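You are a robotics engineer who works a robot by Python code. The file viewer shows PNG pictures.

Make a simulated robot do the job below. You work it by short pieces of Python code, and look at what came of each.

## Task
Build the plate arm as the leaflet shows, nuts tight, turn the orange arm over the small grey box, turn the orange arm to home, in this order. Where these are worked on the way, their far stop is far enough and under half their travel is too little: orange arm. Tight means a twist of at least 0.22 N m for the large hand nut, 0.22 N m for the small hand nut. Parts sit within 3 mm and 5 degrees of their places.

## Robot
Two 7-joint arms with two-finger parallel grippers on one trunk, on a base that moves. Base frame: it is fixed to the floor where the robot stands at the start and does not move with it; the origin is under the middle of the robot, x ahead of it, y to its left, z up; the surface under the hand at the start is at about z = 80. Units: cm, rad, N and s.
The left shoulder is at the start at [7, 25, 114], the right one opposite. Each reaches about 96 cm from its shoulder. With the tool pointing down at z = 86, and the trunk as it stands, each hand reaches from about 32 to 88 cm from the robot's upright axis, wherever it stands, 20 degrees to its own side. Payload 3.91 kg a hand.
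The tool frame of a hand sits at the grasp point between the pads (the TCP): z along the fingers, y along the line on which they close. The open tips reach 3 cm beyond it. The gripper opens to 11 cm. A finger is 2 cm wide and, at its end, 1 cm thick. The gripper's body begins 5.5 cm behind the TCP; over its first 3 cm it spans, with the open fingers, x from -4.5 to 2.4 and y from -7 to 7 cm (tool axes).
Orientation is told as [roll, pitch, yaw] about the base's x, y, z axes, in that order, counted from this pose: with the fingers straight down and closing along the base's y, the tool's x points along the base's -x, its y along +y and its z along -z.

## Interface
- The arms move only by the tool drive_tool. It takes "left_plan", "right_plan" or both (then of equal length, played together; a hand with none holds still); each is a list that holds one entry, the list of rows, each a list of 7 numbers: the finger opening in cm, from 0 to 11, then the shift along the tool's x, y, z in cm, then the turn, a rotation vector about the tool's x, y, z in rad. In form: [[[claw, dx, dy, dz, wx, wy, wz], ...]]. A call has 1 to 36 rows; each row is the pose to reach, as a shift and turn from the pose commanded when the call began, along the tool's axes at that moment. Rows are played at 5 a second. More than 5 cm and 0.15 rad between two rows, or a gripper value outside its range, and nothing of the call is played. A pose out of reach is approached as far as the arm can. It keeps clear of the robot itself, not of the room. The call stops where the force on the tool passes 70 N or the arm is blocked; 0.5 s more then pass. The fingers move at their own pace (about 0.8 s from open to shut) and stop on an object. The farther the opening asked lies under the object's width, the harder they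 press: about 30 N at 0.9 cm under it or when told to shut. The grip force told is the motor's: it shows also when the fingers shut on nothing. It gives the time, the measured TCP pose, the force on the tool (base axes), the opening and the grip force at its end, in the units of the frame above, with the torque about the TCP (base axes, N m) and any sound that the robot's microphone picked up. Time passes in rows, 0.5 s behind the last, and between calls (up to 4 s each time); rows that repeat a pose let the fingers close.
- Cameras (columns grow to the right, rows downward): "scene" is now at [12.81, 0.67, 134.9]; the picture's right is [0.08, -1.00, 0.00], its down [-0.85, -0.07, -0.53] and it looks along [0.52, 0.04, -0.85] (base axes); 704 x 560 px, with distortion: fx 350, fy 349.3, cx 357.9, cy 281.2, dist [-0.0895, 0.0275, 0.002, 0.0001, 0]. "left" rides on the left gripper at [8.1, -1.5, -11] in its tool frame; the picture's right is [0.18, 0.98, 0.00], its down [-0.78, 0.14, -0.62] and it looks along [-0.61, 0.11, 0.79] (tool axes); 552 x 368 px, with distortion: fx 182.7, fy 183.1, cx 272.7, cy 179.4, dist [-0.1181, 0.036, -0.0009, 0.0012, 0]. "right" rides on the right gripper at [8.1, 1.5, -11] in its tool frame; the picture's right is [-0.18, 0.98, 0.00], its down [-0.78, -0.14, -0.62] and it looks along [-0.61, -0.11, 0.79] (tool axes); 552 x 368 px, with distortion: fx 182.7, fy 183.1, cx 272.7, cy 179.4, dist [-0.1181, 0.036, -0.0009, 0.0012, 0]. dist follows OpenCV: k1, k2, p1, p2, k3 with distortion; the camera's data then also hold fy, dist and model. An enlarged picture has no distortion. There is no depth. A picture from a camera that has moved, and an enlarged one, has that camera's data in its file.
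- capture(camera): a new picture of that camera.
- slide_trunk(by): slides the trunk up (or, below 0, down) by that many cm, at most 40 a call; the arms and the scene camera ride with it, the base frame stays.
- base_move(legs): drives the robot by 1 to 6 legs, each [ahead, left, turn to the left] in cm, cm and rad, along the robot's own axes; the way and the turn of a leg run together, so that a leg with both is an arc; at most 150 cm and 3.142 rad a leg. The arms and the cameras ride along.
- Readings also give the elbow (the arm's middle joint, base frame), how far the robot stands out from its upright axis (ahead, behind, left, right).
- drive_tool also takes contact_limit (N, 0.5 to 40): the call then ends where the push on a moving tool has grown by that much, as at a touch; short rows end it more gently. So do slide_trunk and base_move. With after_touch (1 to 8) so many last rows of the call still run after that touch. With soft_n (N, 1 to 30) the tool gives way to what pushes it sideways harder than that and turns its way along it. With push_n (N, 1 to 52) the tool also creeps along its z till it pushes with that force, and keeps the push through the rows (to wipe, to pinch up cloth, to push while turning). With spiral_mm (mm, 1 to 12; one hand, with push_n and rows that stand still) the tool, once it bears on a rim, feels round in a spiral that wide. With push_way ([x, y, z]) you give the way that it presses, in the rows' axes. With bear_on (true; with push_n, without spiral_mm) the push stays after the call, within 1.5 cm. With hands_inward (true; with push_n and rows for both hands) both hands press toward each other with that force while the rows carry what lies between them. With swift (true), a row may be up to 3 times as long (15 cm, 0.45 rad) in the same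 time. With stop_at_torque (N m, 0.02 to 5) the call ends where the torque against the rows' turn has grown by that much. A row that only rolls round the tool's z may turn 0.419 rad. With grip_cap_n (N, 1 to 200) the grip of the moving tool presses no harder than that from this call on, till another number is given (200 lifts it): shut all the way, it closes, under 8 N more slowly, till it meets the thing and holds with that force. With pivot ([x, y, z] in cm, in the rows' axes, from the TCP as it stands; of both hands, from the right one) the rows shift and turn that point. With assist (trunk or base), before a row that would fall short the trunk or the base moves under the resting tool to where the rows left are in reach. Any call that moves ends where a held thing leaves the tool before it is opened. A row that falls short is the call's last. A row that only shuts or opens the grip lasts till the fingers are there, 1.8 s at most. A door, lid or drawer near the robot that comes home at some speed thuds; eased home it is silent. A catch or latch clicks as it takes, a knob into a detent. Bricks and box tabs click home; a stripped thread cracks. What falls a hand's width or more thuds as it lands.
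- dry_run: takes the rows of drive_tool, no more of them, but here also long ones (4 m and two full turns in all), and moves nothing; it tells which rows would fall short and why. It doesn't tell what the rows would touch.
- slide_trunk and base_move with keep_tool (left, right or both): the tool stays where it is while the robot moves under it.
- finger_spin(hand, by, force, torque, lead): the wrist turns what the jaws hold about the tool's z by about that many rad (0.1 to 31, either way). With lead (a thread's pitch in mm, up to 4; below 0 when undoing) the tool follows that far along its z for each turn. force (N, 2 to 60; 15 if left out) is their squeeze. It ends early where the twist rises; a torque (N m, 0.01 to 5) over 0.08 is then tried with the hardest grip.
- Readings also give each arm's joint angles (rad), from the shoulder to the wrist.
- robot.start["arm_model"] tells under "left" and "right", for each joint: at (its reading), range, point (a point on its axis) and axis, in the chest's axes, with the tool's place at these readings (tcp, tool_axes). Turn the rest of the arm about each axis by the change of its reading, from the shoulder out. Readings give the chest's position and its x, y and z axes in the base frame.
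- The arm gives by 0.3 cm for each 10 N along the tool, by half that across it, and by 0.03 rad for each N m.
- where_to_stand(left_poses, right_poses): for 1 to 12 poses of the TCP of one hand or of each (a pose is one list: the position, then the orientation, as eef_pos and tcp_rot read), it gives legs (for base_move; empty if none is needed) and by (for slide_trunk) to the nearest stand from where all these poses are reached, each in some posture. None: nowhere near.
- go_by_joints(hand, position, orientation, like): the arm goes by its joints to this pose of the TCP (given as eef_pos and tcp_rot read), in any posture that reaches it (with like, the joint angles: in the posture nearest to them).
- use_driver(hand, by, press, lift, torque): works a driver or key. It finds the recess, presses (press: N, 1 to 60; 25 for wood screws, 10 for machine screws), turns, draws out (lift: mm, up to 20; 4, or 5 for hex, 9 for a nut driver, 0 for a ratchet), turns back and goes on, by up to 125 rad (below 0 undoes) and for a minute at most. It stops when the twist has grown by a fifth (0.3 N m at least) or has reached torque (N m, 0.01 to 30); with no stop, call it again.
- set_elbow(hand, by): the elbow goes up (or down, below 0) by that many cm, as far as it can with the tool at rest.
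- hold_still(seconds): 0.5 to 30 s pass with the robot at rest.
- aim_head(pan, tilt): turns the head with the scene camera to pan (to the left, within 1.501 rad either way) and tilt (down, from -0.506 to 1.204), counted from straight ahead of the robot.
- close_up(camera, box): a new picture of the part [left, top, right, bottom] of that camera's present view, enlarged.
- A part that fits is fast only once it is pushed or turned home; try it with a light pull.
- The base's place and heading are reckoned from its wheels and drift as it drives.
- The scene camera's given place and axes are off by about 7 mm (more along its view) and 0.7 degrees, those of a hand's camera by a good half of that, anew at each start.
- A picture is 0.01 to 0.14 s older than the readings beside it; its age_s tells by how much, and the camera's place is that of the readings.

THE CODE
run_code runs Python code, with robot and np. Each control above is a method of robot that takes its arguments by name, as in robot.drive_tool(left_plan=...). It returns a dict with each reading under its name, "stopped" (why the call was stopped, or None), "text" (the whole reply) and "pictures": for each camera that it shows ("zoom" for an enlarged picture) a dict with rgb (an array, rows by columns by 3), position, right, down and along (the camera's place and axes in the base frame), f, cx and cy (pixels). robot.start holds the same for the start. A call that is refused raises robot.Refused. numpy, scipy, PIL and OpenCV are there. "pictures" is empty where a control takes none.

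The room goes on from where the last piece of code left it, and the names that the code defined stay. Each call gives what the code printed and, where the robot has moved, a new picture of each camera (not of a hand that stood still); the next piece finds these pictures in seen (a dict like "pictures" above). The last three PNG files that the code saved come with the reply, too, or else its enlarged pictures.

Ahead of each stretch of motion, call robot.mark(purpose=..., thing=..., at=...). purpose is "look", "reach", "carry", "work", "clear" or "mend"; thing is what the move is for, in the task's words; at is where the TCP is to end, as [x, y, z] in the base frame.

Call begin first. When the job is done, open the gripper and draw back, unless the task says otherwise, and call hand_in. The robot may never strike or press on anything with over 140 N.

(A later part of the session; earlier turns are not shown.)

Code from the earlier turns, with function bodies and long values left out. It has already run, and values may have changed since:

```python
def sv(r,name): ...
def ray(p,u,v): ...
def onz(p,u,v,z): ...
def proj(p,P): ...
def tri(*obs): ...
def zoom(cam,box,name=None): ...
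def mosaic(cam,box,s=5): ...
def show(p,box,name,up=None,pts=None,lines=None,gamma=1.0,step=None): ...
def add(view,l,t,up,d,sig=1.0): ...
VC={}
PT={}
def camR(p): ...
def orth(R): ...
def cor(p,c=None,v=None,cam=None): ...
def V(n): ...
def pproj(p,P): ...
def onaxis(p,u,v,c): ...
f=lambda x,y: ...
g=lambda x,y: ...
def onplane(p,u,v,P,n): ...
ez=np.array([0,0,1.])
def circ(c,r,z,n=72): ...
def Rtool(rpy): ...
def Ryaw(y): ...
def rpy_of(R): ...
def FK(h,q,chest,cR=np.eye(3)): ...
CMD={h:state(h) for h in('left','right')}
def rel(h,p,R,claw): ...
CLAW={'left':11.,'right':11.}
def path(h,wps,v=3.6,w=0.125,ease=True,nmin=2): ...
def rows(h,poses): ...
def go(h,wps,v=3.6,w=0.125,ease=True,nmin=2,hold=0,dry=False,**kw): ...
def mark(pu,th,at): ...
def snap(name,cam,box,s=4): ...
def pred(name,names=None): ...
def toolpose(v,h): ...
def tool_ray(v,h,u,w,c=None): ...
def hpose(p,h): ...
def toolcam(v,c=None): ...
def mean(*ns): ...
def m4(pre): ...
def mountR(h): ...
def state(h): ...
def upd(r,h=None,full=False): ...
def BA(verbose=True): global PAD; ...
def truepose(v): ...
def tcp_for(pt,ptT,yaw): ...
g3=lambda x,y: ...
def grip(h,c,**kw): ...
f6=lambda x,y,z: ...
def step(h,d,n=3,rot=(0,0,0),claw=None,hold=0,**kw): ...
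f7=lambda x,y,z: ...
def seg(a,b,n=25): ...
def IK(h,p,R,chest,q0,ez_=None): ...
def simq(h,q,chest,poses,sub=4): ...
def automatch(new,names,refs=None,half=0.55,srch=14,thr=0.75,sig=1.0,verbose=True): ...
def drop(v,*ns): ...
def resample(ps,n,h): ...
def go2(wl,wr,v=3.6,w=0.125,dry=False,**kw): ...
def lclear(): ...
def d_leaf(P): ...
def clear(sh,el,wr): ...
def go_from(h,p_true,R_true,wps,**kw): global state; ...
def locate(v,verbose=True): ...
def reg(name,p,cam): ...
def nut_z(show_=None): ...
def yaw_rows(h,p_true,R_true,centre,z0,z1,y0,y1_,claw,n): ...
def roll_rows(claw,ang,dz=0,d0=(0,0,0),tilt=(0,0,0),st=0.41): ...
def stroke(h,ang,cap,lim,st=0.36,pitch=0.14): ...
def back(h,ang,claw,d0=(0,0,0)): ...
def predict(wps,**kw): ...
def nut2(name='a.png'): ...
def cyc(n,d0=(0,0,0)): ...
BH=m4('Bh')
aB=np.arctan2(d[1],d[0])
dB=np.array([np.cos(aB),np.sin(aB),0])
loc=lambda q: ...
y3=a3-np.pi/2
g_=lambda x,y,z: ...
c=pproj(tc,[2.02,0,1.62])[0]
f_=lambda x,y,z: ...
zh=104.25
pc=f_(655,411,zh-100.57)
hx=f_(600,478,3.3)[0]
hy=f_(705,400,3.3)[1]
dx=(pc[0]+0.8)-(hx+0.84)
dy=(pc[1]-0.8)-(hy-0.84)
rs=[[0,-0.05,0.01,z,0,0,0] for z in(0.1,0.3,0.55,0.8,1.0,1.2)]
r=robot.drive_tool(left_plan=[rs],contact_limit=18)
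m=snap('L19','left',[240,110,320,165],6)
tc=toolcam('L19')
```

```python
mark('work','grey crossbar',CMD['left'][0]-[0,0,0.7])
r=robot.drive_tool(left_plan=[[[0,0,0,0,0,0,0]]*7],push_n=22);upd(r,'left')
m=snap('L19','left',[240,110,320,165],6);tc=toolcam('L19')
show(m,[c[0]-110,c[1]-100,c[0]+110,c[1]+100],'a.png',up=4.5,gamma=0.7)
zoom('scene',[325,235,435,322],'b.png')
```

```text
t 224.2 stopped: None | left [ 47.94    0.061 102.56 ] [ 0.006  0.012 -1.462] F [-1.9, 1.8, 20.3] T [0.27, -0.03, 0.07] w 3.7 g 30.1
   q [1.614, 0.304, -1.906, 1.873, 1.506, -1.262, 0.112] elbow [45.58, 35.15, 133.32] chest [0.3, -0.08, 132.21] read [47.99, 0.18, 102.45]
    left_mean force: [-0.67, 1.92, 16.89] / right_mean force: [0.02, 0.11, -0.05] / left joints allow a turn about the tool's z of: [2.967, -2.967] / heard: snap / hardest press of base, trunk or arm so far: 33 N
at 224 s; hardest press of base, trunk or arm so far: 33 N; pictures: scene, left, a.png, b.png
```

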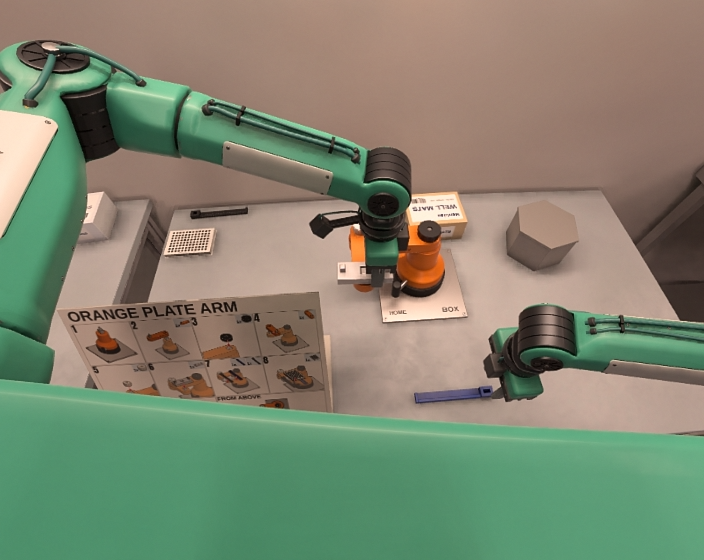

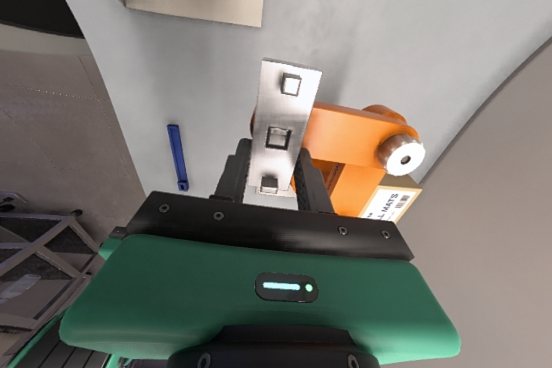

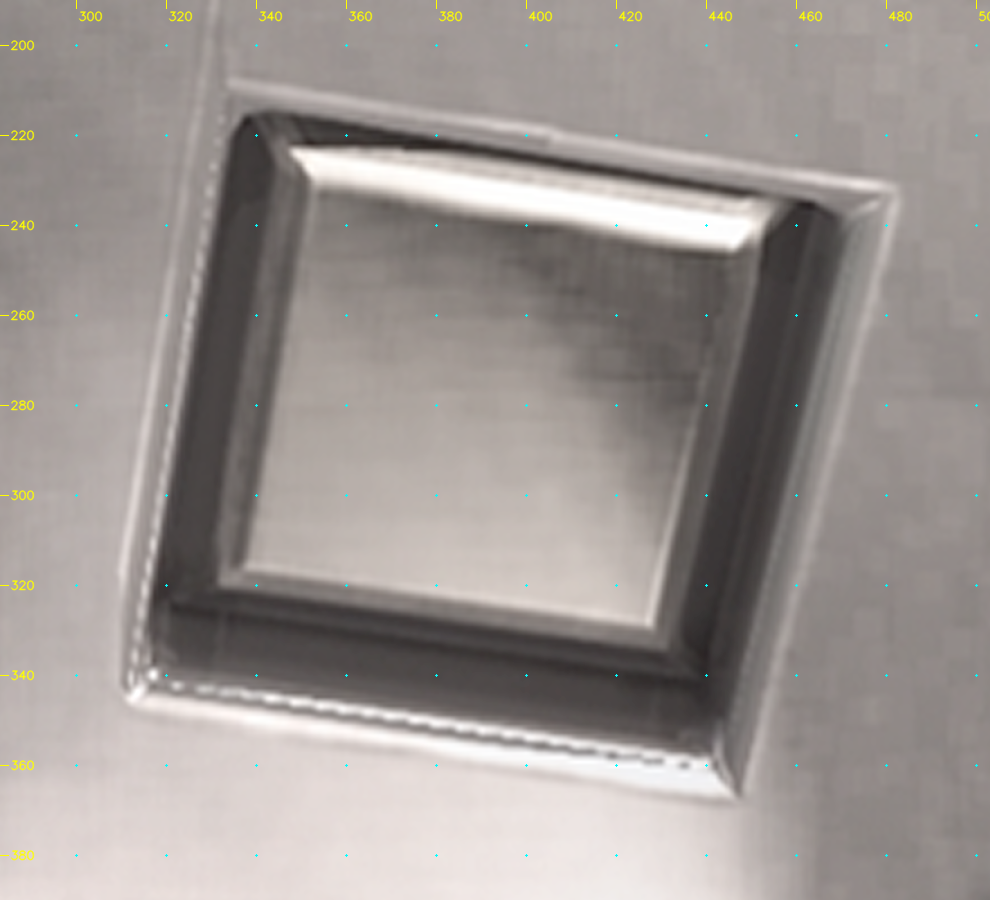

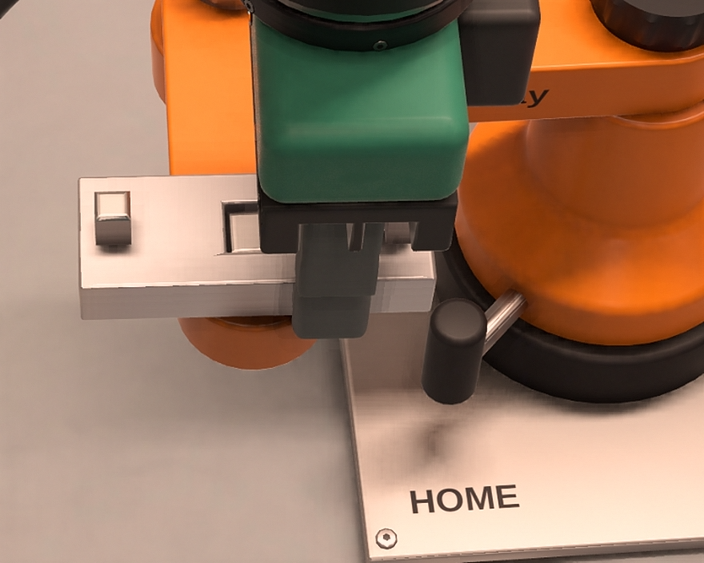

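```python
r=step('left',[0,0,-0.15],n=1)
```

```text
t 224.7 stopped: None | left [ 47.943   0.058 102.56 ] [ 0.005  0.012 -1.462] F [-3.2, 3.0, 17.9] T [0.27, -0.01, 0.03] w 3.7 g 29.5
   q [1.614, 0.304, -1.906, 1.873, 1.508, -1.262, 0.11] elbow [45.58, 35.15, 133.32] chest [0.3, -0.08, 132.2] read [48.0, 0.17, 102.45]
    left joints allow a turn about the tool's z of: [2.967, -2.967] / hardest press of base, trunk or arm so far: 33 N
at 225 s; hardest press of base, trunk or arm so far: 33 N; pictures: scene
```

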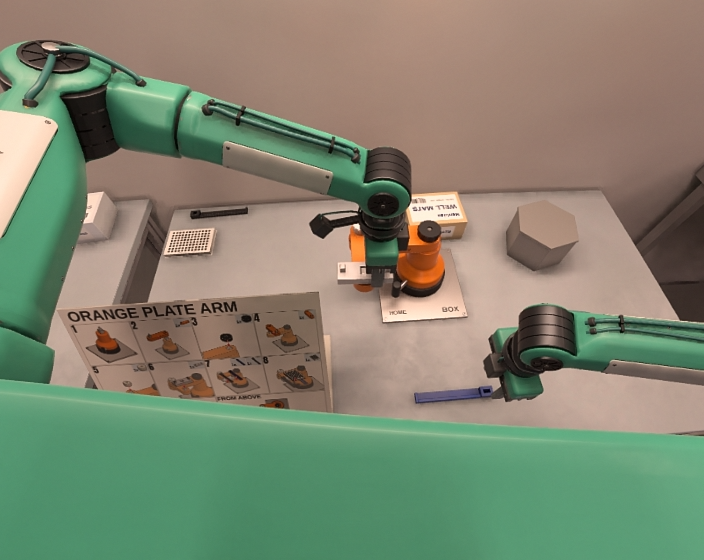

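```python
r=step('left',[0,0,-0.8],n=2)
```

```text
t 225.3 stopped: None | left [ 48.009   0.223 102.485] [-0.     0.012 -1.463] F [-0.6, 0.2, 1.4] T [0.09, 0.03, 0.06] w 3.7 g 29.8
   q [1.616, 0.307, -1.902, 1.878, 1.511, -1.264, 0.11] elbow [45.7, 35.31, 133.2] chest [0.53, -0.24, 132.16] read [47.99, 0.19, 102.49]
    left joints allow a turn about the tool's z of: [2.967, -2.967] / hardest press of base, trunk or arm so far: 33 N
at 225 s; hardest press of base, trunk or arm so far: 33 N; pictures: scene
```

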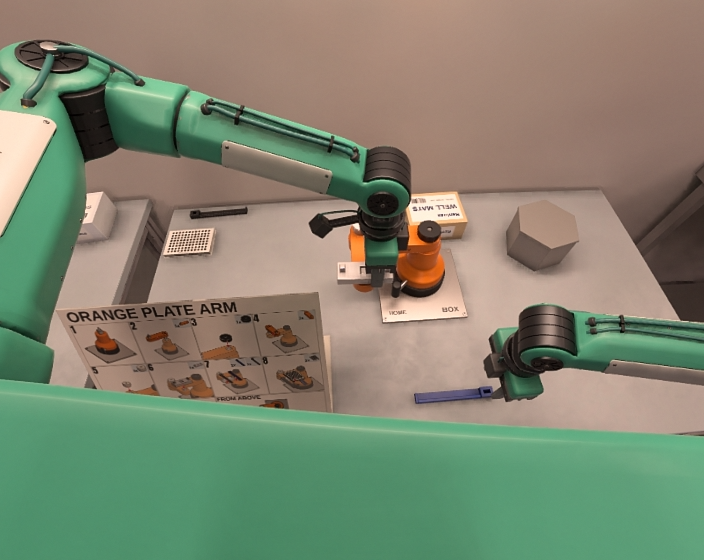

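```python
p0=CMD['left'][0]
KH=PT['Kh'].copy();d=mean('KFR','KNR')-mean('KFL','KNL');print(KH,np.degrees(np.arctan2(d[1],d[0])))
mark('clear','grey crossbar',[69,46,101])
r=grip('left',5.4)
wps=[(p0+[0,0,4],y3,5.4),([53,9,108.5],-1.44,5.0),([63,32,106],-1.42,4.4),([70,47,101],-1.405,4.2)]
predict(wps)
r=go('left',wps);print('clear',lclear())
ms=snap('S17','scene',[320,205,480,330],6);automatch('S17',['sFR','sNL','sNR'],refs=['S13'],srch=10);locate('S17')
show(ms,[150,350,600,650],'c.png',up=3)
m=snap('R18','right',[40,80,330,215],5)
automatch('R18',['BFL','BFR','BNL','BNR','BhFL','BhFR','BhNL','BhNR','sNR','sFR'],srch=14);pt_,Rt_=locate('R18');print(pt_,rpy_of(Rt_))
c=pproj(V('R18'),BH)[0];show(m,[c[0]-130,c[1]-100,c[0]+170,c[1]+450],'a.png',up=2,gamma=0.6,pts=list(pred('R18',['BFL','BFR','BNL','BNR','BhFL','BhFR','BhNL','BhNR']).values()))
```

```text
[76.97  52.221 81.364] -80.72289818705154
t 225.9 stopped: None | left [ 48.013   0.11  102.498] [ 0.001  0.012 -1.464] F [-0.3, -0.1, 0.6] T [0.02, 0.01, 0.01] w 5.42 g 0.0
   q [1.614, 0.305, -1.902, 1.876, 1.511, -1.264, 0.11] elbow [45.77, 35.51, 133.22] chest [0.57, -0.25, 132.19] read [48.0, 0.13, 102.44]
    left_mean force: [-0.43, 0.4, 0.98] / right_mean force: [0.3, -0.52, -0.16] / left joints allow a turn about the tool's z of: [2.967, -2.967] / hardest press of base, trunk or arm so far: 33 N
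18 every row is in reach
clear [16.0, 18.4, 19.4, 20.2, 21.1, 22.2, 22.7, 22.6, 22.4, 22.2, 22.0, 21.7, 21.3, 20.7, 20.2, 19.5, 18.8, 18.5]
end q [ 1.545  0.841 -1.897  1.096  1.719 -1.26  -1.171] elbow [ 35.176  53.26  131.016]
t 230.8 stopped: None | left [ 70.454  47.056 100.778] [-0.001 -0.01  -1.413] F [0.9, 0.1, 1.0] T [0.01, 0.03, 0.02] w 4.25 g 0.1
   q [1.539, 0.84, -1.876, 1.091, 1.716, -1.262, -1.18] elbow [35.24, 53.3, 130.71] chest [0.48, 0.03, 132.22] read [70.5, 46.92, 100.83]
    left joints allow a turn about the tool's z of: [1.745, -4.189] / hardest press of base, trunk or arm so far: 33 N
clear 18.5
sFR S13 0.97 [-0.  -0.3]; sNL S13 0.95 [ 0.4 -0.2]; sNR S13 0.97 [-0.1  0.3]; 
S17 res [ 0.1  0.2 -0.3  0.2  0.2 -0.4] corr [-0.002 -0.    -0.002] [-0.002 -0.001 -0.001]
BFL R1 0.98 [5.8 2.5]; BFR R1 0.97 [7.4 4. ]; BNL R1 0.84 [3.9 1.4]; BhFL R1 0.99 [8.2 1.4]; BhFR R1 0.98 [10.1  2.4]; BhNL R1 0.99 [7.3 1.6]; BhNR R1 0.97 [2.9 3.3]; sFR R0 0.85 [8.4 7.7]; 
R18 res [ 0.7 -0.2 -0.6 -1.2  2.5  0.6 -1.7  1.  -3.4  0.2 -0.8  0.6  3.7 -0.8  0.1 -0.3] corr [-0.18  -0.012 -0.041] [0.072 0.001 0.252]
[ 33.096 -23.299  90.605] [-0.001 -0.005  1.72 ]
at 231 s; hardest press of base, trunk or arm so far: 33 N; pictures: scene, left, c.png, a.png
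```

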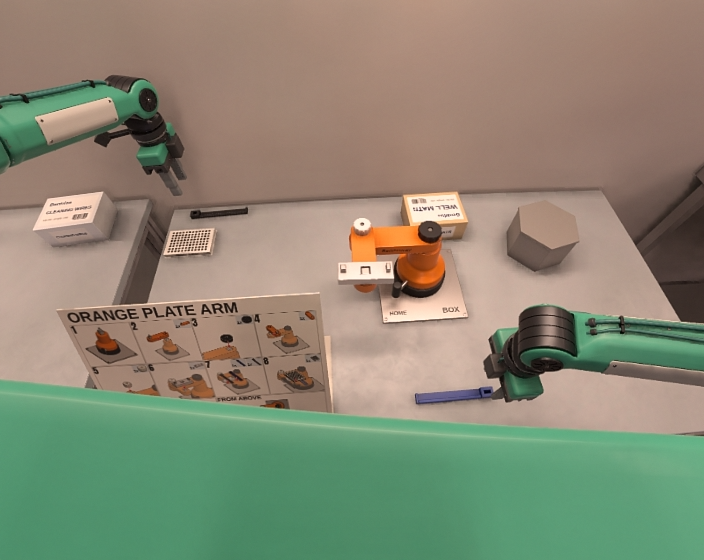

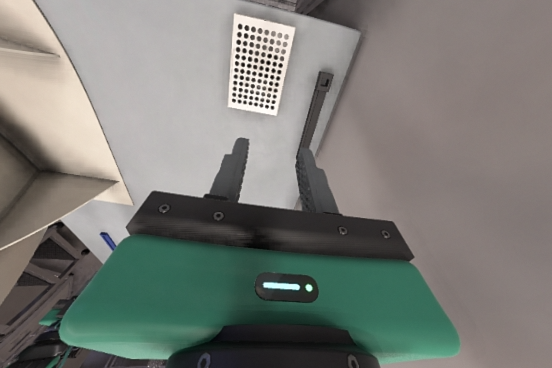

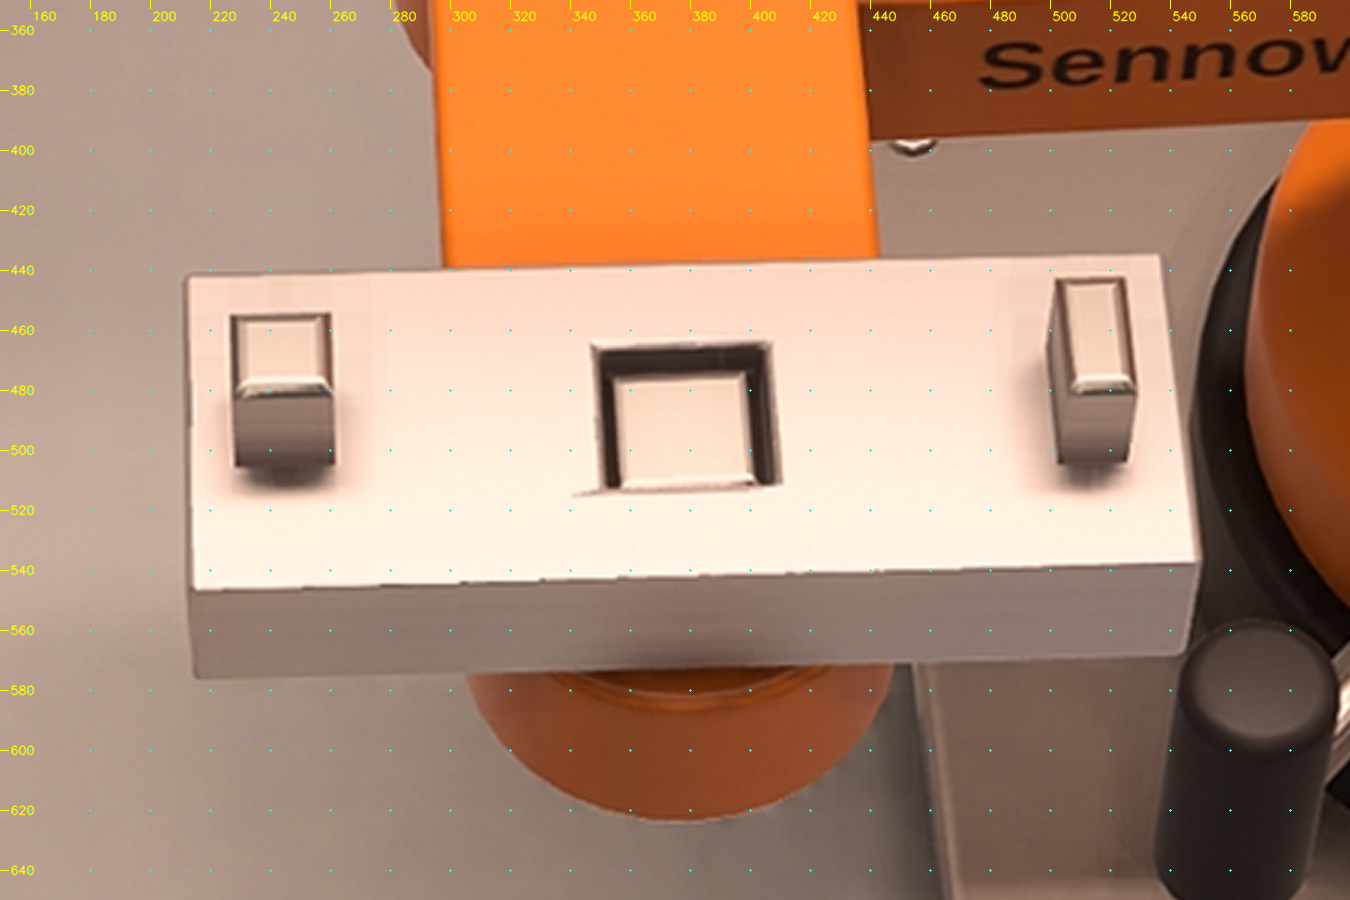

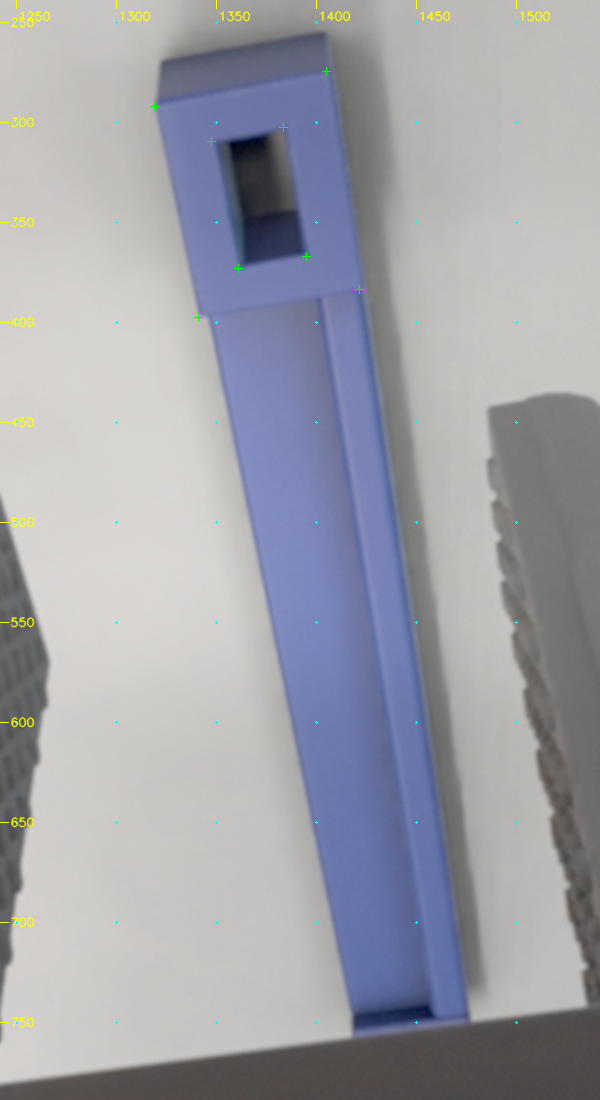

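```python
S17=V('S17');g_=lambda x,y,z:onz(S17,150+x/3,350+y/3,z)
for z in(100.7,100.85):
    cs=np.array([g_(x,y,z) for x,y in[(187,276),(1160,255),(1196,563),(194,590)]]);d=cs[0]+cs[3]-cs[1]-cs[2];print(z,cs.mean(0),np.degrees(np.arctan2(d[1],d[0])),np.linalg.norm(d)/2)
PC=cs.mean(0);aF=np.arctan2(d[1],d[0]);fy=np.array([np.cos(aF),np.sin(aF),0]);fx=np.cross(fy,ez)
print('pegs',g_(282,350,102.15),g_(1096,332,102.15),PC+4*fy,PC-4*fy)
GBl=BH+0.2*dB;GBl[2]=83.27
mark('reach','blue finger',GBl)
r=go_from('right',pt_,Rt_,[(GBl,aB,3.6)],v=2.4)
m=snap('R19','right',[235,125,320,215],6);tc=toolcam('R19');zt=CMD['right'][0][2]-81.5
show(m,[0,0,m['rgb'].shape[1],m['rgb'].shape[0]],'a.png',up=1.3,gamma=0.6,lines=[pproj(tc,[[.2+a*.75,b*.35,zt] for a,b in[(1,1),(1,-1),(-1,-1),(-1,1),(1,1)]])]);print(zt)
```

```text
100.7 [ 47.969   2.149 100.7  ] 96.08610666954188 9.8801507888505
100.85 [ 47.868   2.145 100.85 ] 96.08610666954195 9.851848175340127
pegs [ 47.499   6.092 102.15 ] [ 48.327  -1.847 102.15 ] [ 47.444   6.122 100.85 ] [ 48.292  -1.832 100.85 ]
t 232.5 stopped: None | right [ 33.023 -23.926  83.165] [-0.003 -0.     1.723] F [0.2, 2.1, 2.0] T [0.08, 0.01, -0.04] w 3.66 g 0.0
   q [0.855, 0.984, -1.747, 2.169, 0.757, -1.211, -0.344] elbow [24.77, -57.29, 116.55] chest [0.47, 0.05, 132.22] read [32.96, -23.81, 83.03]
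    right joints allow a turn about the tool's z of: [4.887, -3.142] / hardest press of base, trunk or arm so far: 33 N
1.6647975752212005
at 233 s; hardest press of base, trunk or arm so far: 33 N; pictures: scene, right, a.png
```

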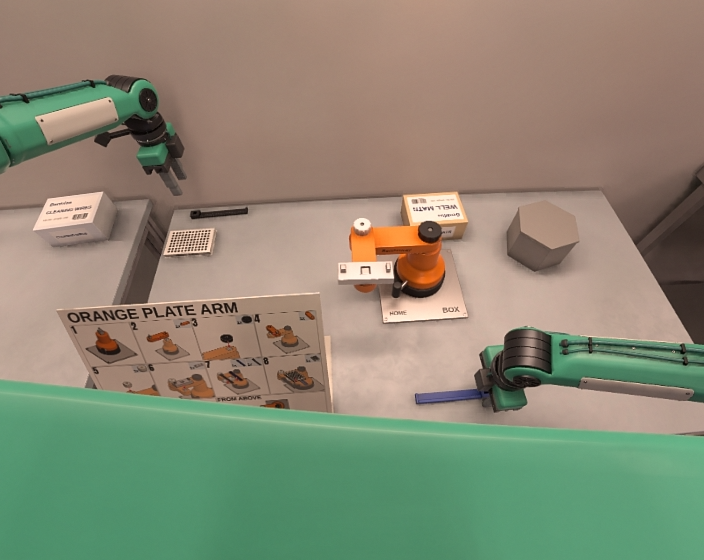

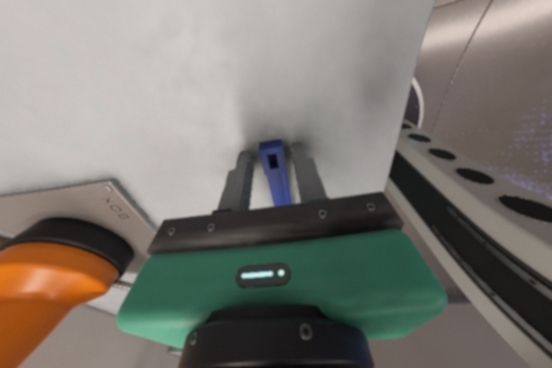

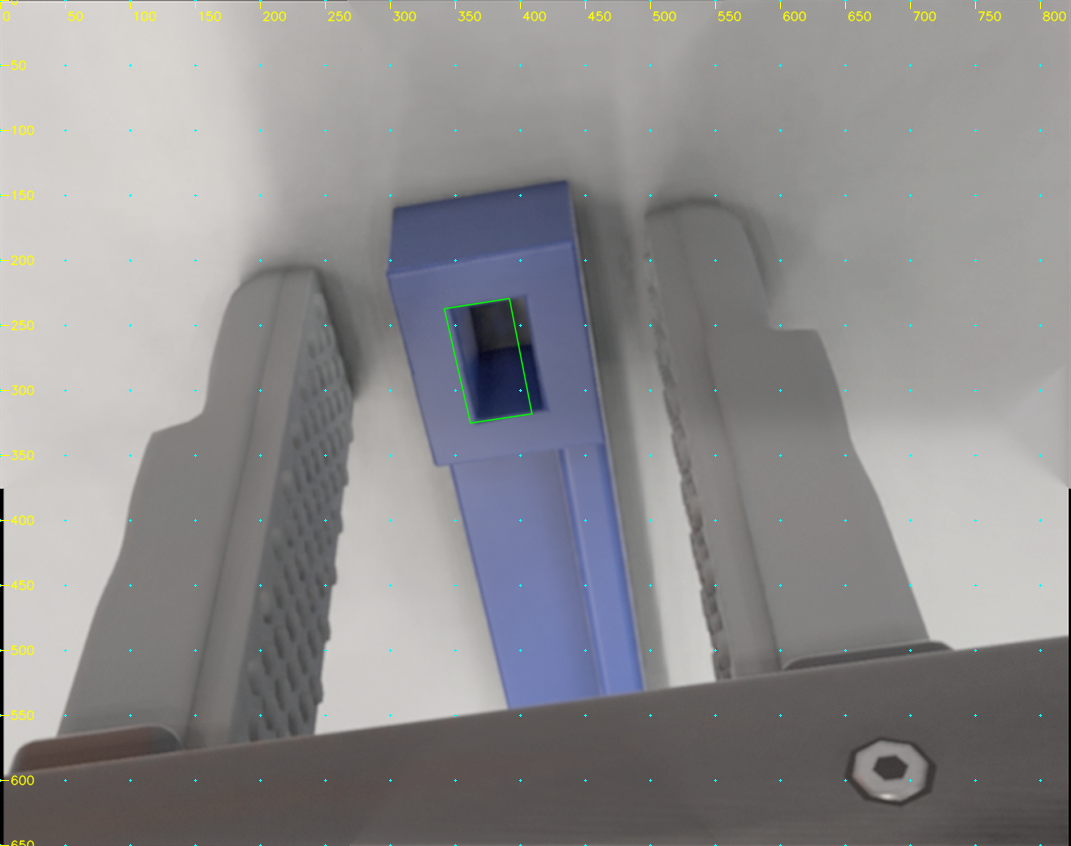

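```python
r=robot.drive_tool(right_plan=[[[3.0,0,0.12,-0.17,0,0,0],[0,0,0.12,-0.17,0,0,0]]]);CLAW['right']=0;upd(r,'right')
p0=CMD['right'][0];zB=p0[2]-81.52
yF=aF+np.pi/2;PB=PC-4*fy;PB[2]=102.15
sB=np.array([0.2,0,zB+1.45]);T=tcp_for(PB+[0,0,2.0],sB,yF);print(T,zB)
wps=[(p0+[0.3,0.2,5],aB,0),([36.5,-20,98],2.05,0),([42.5,-11.5,106.5],2.6,0),(T+[-1.5,-2.3,0.8],yF-0.15,0),(T,yF,0)]
ps=go('right',wps,dry=True,v=3.3,w=0.12)
for p,R,c in ps[2:]: tip=p+R@[-14.8,0,3];print(p.round(1),tip.round(1),d_leaf(tip).round(1))
```

```text
t 233.2 stopped: None | right [ 32.907 -23.906  83.252] [-0.001 -0.001  1.723] F [0.0, -0.2, 0.0] T [-0.03, -0.01, 0.04] w 1.91 g 29.7
   q [0.855, 0.988, -1.747, 2.175, 0.757, -1.213, -0.344] elbow [24.35, -57.4, 116.67] chest [0.48, 0.04, 132.21] read [32.93, -24.02, 83.18]
    right joints allow a turn about the tool's z of: [4.887, -3.142] / hardest press of base, trunk or arm so far: 33 N
[ 48.093  -1.854 107.332] 1.7320950583390555
17 every row is in reach
[ 33.6 -23.3  90.6] [31.  -8.7 87.6] [15.9]
[ 34.5 -22.3  93.5] [30.6 -8.1 90.5] [15.3]
[ 35.6 -21.1  96.1] [30.  -7.4 93.1] [14.8]
[ 36.8 -19.7  98.5] [29.6 -6.7 95.5] [14.6]
[ 38.1 -18.  100.9] [29.4 -6.  97.9] [14.3]
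[ 39.4 -16.1 103.1] [ 29.4  -5.2 100.1] [14.1]
[ 40.7 -14.2 104.8] [ 29.5  -4.5 101.8] [14.]
[ 42.  -12.4 106.1] [ 29.7  -4.  103.1] [13.8]
[ 43.1 -10.6 106.8] [ 29.9  -3.7 103.8] [13.7]
[ 44.   -8.9 107.4] [ 30.2  -3.6 104.4] [13.6]
[ 44.9  -7.1 107.8] [ 30.6  -3.5 104.8] [13.6]
[ 45.9  -5.4 108.1] [ 31.2  -3.5 105.1] [13.4]
[ 46.9  -3.7 108.1] [ 32.1  -3.5 105.1] [13.]
[ 47.7  -2.4 107.6] [ 33.   -3.4 104.6] [12.6]
[ 48.1  -1.9 107.3] [ 33.4  -3.4 104.3] [12.4]
at 233 s; hardest press of base, trunk or arm so far: 33 N; pictures: scene, right
```

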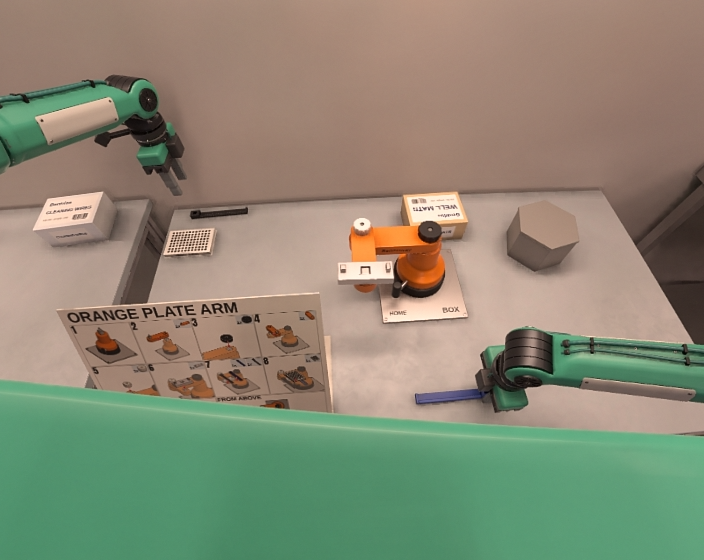

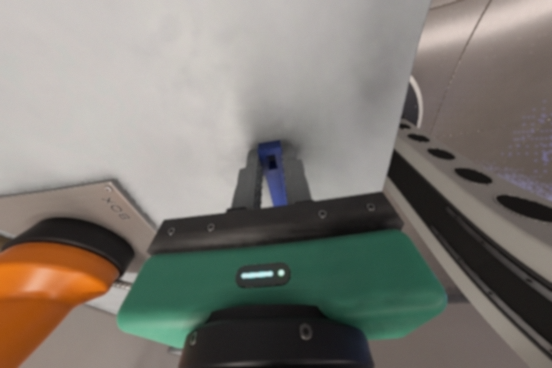

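```python
mark('carry','blue finger',T-[0,0,3.3])
r=go('right',wps,v=3.3,w=0.12)
m=snap('R20','right',[185,90,320,215],6);tc=toolcam('R20')
show(m,[0,0,m['rgb'].shape[1],m['rgb'].shape[0]],'a.png',up=1.35,gamma=0.8)
ms=snap('S18','scene',[320,215,480,370],6);automatch('S18',['sFR','sNL','sNR'],refs=['S13'],srch=10);locate('S18')
show(ms,[0,0,ms['rgb'].shape[1],ms['rgb'].shape[0]],'c.png',up=1,pts=pproj(V('S18'),[PB]))
```

```text
t 237.5 stopped: None | right [ 48.01   -1.847 107.464] [-0.002 -0.    -3.039] F [-0.1, 0.3, -0.4] T [0.0, -0.05, 0.0] w 1.91 g 29.2
   q [1.429, 0.407, -1.567, 1.943, 1.426, -1.564, -1.709] elbow [44.24, -38.88, 126.99] chest [0.65, 0.09, 132.27] read [48.02, -1.78, 107.35]
    right joints allow a turn about the tool's z of: [4.712, -1.222] / hardest press of base, trunk or arm so far: 33 N
sFR S13 0.96 [0.5 0.1]; sNL S13 0.92 [ 0.  -0.4]; sNR S13 0.98 [-0.2  0.4]; 
S18 res [-0.3 -0.   0.1  0.3  0.2 -0.3] corr [ 0.001  0.001 -0.001] [-0.003 -0.004 -0.016]
at 238 s; hardest press of base, trunk or arm so far: 33 N; pictures: scene, right, a.png, c.png
```

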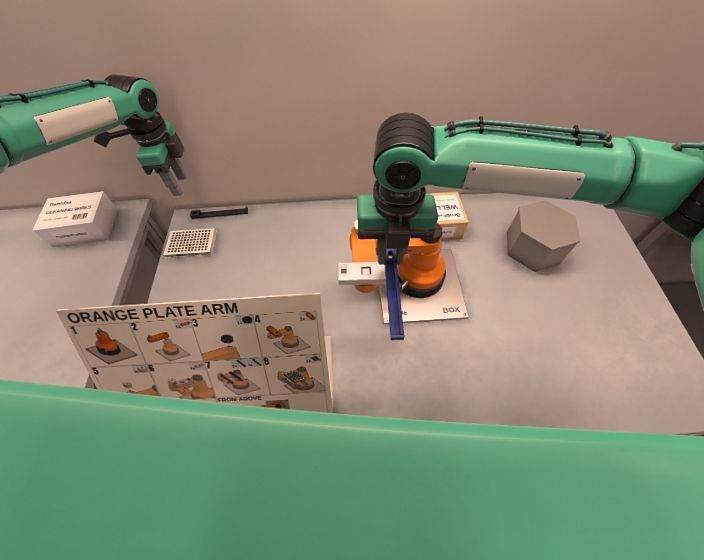

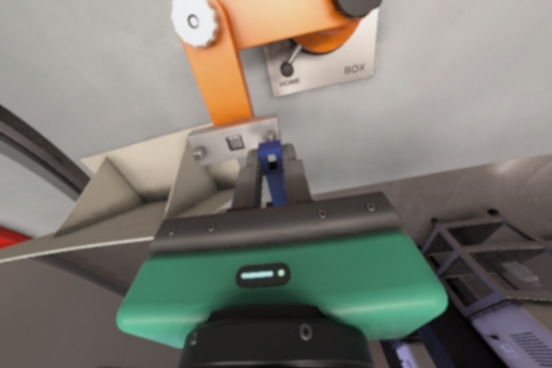

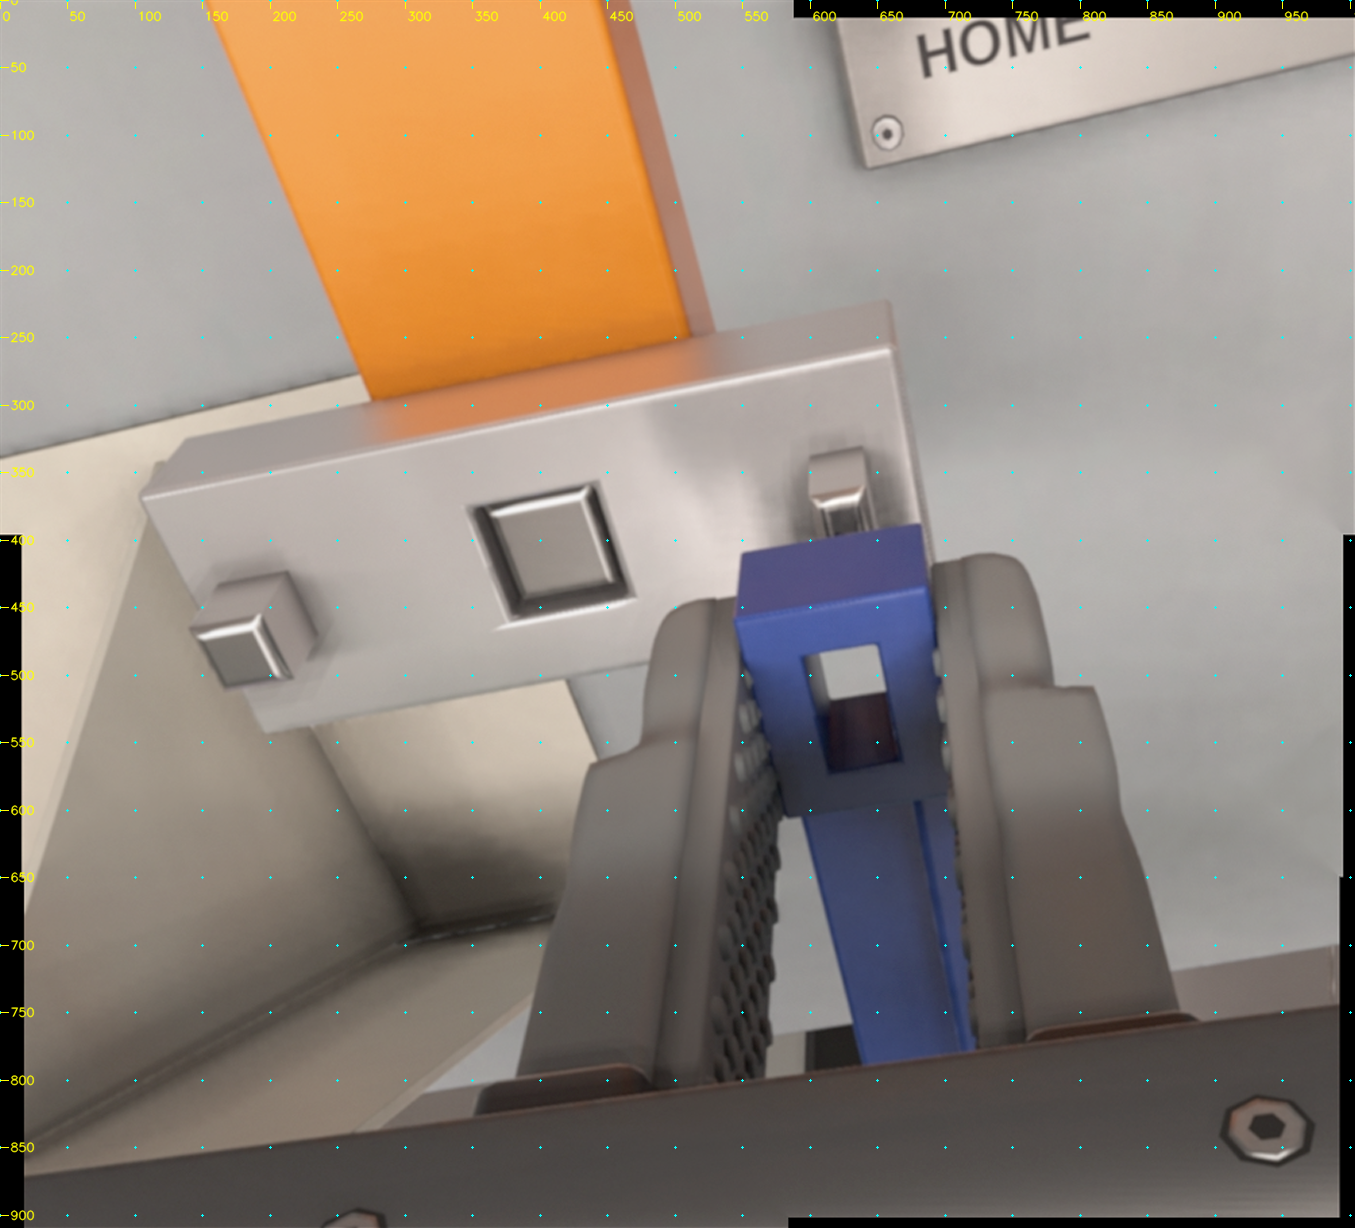

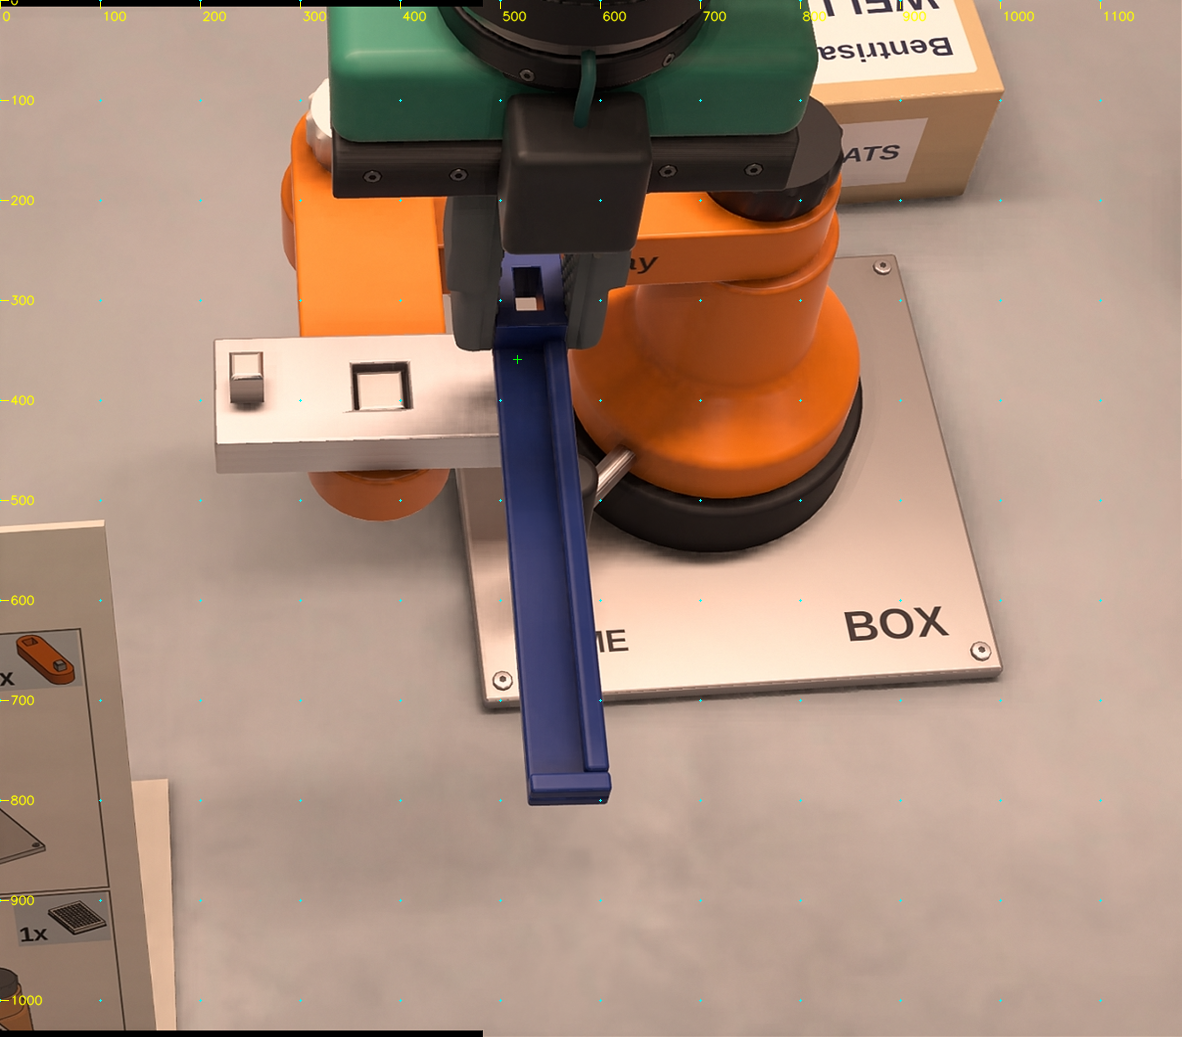

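```python
f_=lambda x,y,z:onz(tc,x/1.35,y/1.35,z)
for z in(6.4,6.6):
    a,b,c_=f_(141,497,z),f_(893,346,z),f_(266,733,z);print(z,a,b,c_,np.linalg.norm(a-b),np.linalg.norm(a-c_),np.degrees(np.arctan2(*(b-a)[1::-1])))
    print('  peg base',f_(810,455,z),f_(864,447,z),'top',f_(810,496,z-1.2),f_(866,487,z-1.2),'sq',f_(236,654,z-1.3))
for z in(1.65,1.75):
    sl=np.array([f_(x,y,z) for x,y in[(801,656),(880,644),(903,762),(828,775)]]);hd=np.array([f_(x,y,z) for x,y in[(735,621),(925,587),(947,793),(787,817)]]);print(z,sl.mean(0),sl[:,:2].ravel(),hd[:,:2].ravel())
print('head bottom',f_(742,553,3.2),f_(919,523,3.2))
S18=V('S18');print('scene slot',onz(S18,527,288.5,107.4-1.73),PB,'tip',onz(S18,570,784,105.2))
```

```text
6.4 [ 1.945 -8.949  6.4  ] [2.173 0.896 6.4  ] [-1.77  -8.887  6.4  ] 9.84838586095162 3.7160386953700035 88.6730481304287
  peg base [ 0.986 -0.361  6.4  ] [0.971 0.331 6.4  ] top [ 0.98 -0.34  5.2 ] [0.975 0.344 5.2  ] sq [ 0.191 -8.006  5.1  ]
6.6 [ 1.872 -9.066  6.6  ] [2.103 0.89  6.6  ] [-1.885 -9.003  6.6  ] 9.958797009984908 3.7576995429445024 88.6730481304287
  peg base [ 0.902 -0.382  6.6  ] [0.886 0.319 6.6  ] top [ 0.89  -0.362  5.4  ] [0.885 0.331 5.4  ] sq [ 0.09 -8.12  5.3 ]
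1.65 [0.127 0.02  1.65 ] [ 0.878 -0.388  0.874  0.429 -0.609  0.433 -0.634 -0.393] [ 1.394 -0.96   1.434  0.973 -1.103  0.843 -1.113 -0.945]
1.75 [0.064 0.009 1.75 ] [ 0.82  -0.402  0.816  0.421 -0.679  0.426 -0.703 -0.407] [ 1.34  -0.978  1.38   0.97  -1.176  0.839 -1.186 -0.964]
head bottom [ 1.36  -0.982  3.2  ] [1.371 0.966 3.2  ]
scene slot [ 48.259  -1.848 105.67 ] [ 48.292  -1.832 102.15 ] tip [ 33.679  -3.368 105.2  ]
at 238 s; hardest press of base, trunk or arm so far: 33 N; pictures: none, as the robot has not moved
```

```python
r=step('right',[0.13,-0.02,1.85],n=3,rot=(0,0,-0.016))
m=snap('R21','right',[185,90,320,215],6);tc=toolcam('R21')
show(m,[480,200,760,640],'a.png',up=2.6,gamma=0.7)
show(m,[0,200,760,660],'b.png',up=1.6,gamma=0.8)
ms=snap('S19','scene',[345,235,430,300],6);VC['S19']=VC['S18']
show(ms,[0,0,ms['rgb'].shape[1],ms['rgb'].shape[0]],'c.png',up=1.6,gamma=0.7,pts=pproj(V('S19'),[PB]))
```

```text
t 238.5 stopped: None | right [ 48.097  -1.922 105.538] [-0.001  0.    -3.023] F [-0.1, -0.6, 0.2] T [0.01, -0.01, 0.01] w 1.91 g 30.6
   q [1.403, 0.408, -1.588, 1.93, 1.395, -1.545, -1.737] elbow [44.32, -39.01, 125.78] chest [0.65, 0.09, 132.27] read [48.27, -1.99, 105.5]
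    right joints allow a turn about the tool's z of: [4.887, -1.222] / hardest press of base, trunk or arm so far: 33 N
at 239 s; hardest press of base, trunk or arm so far: 33 N; pictures: scene, right, a.png, b.png, c.png
```

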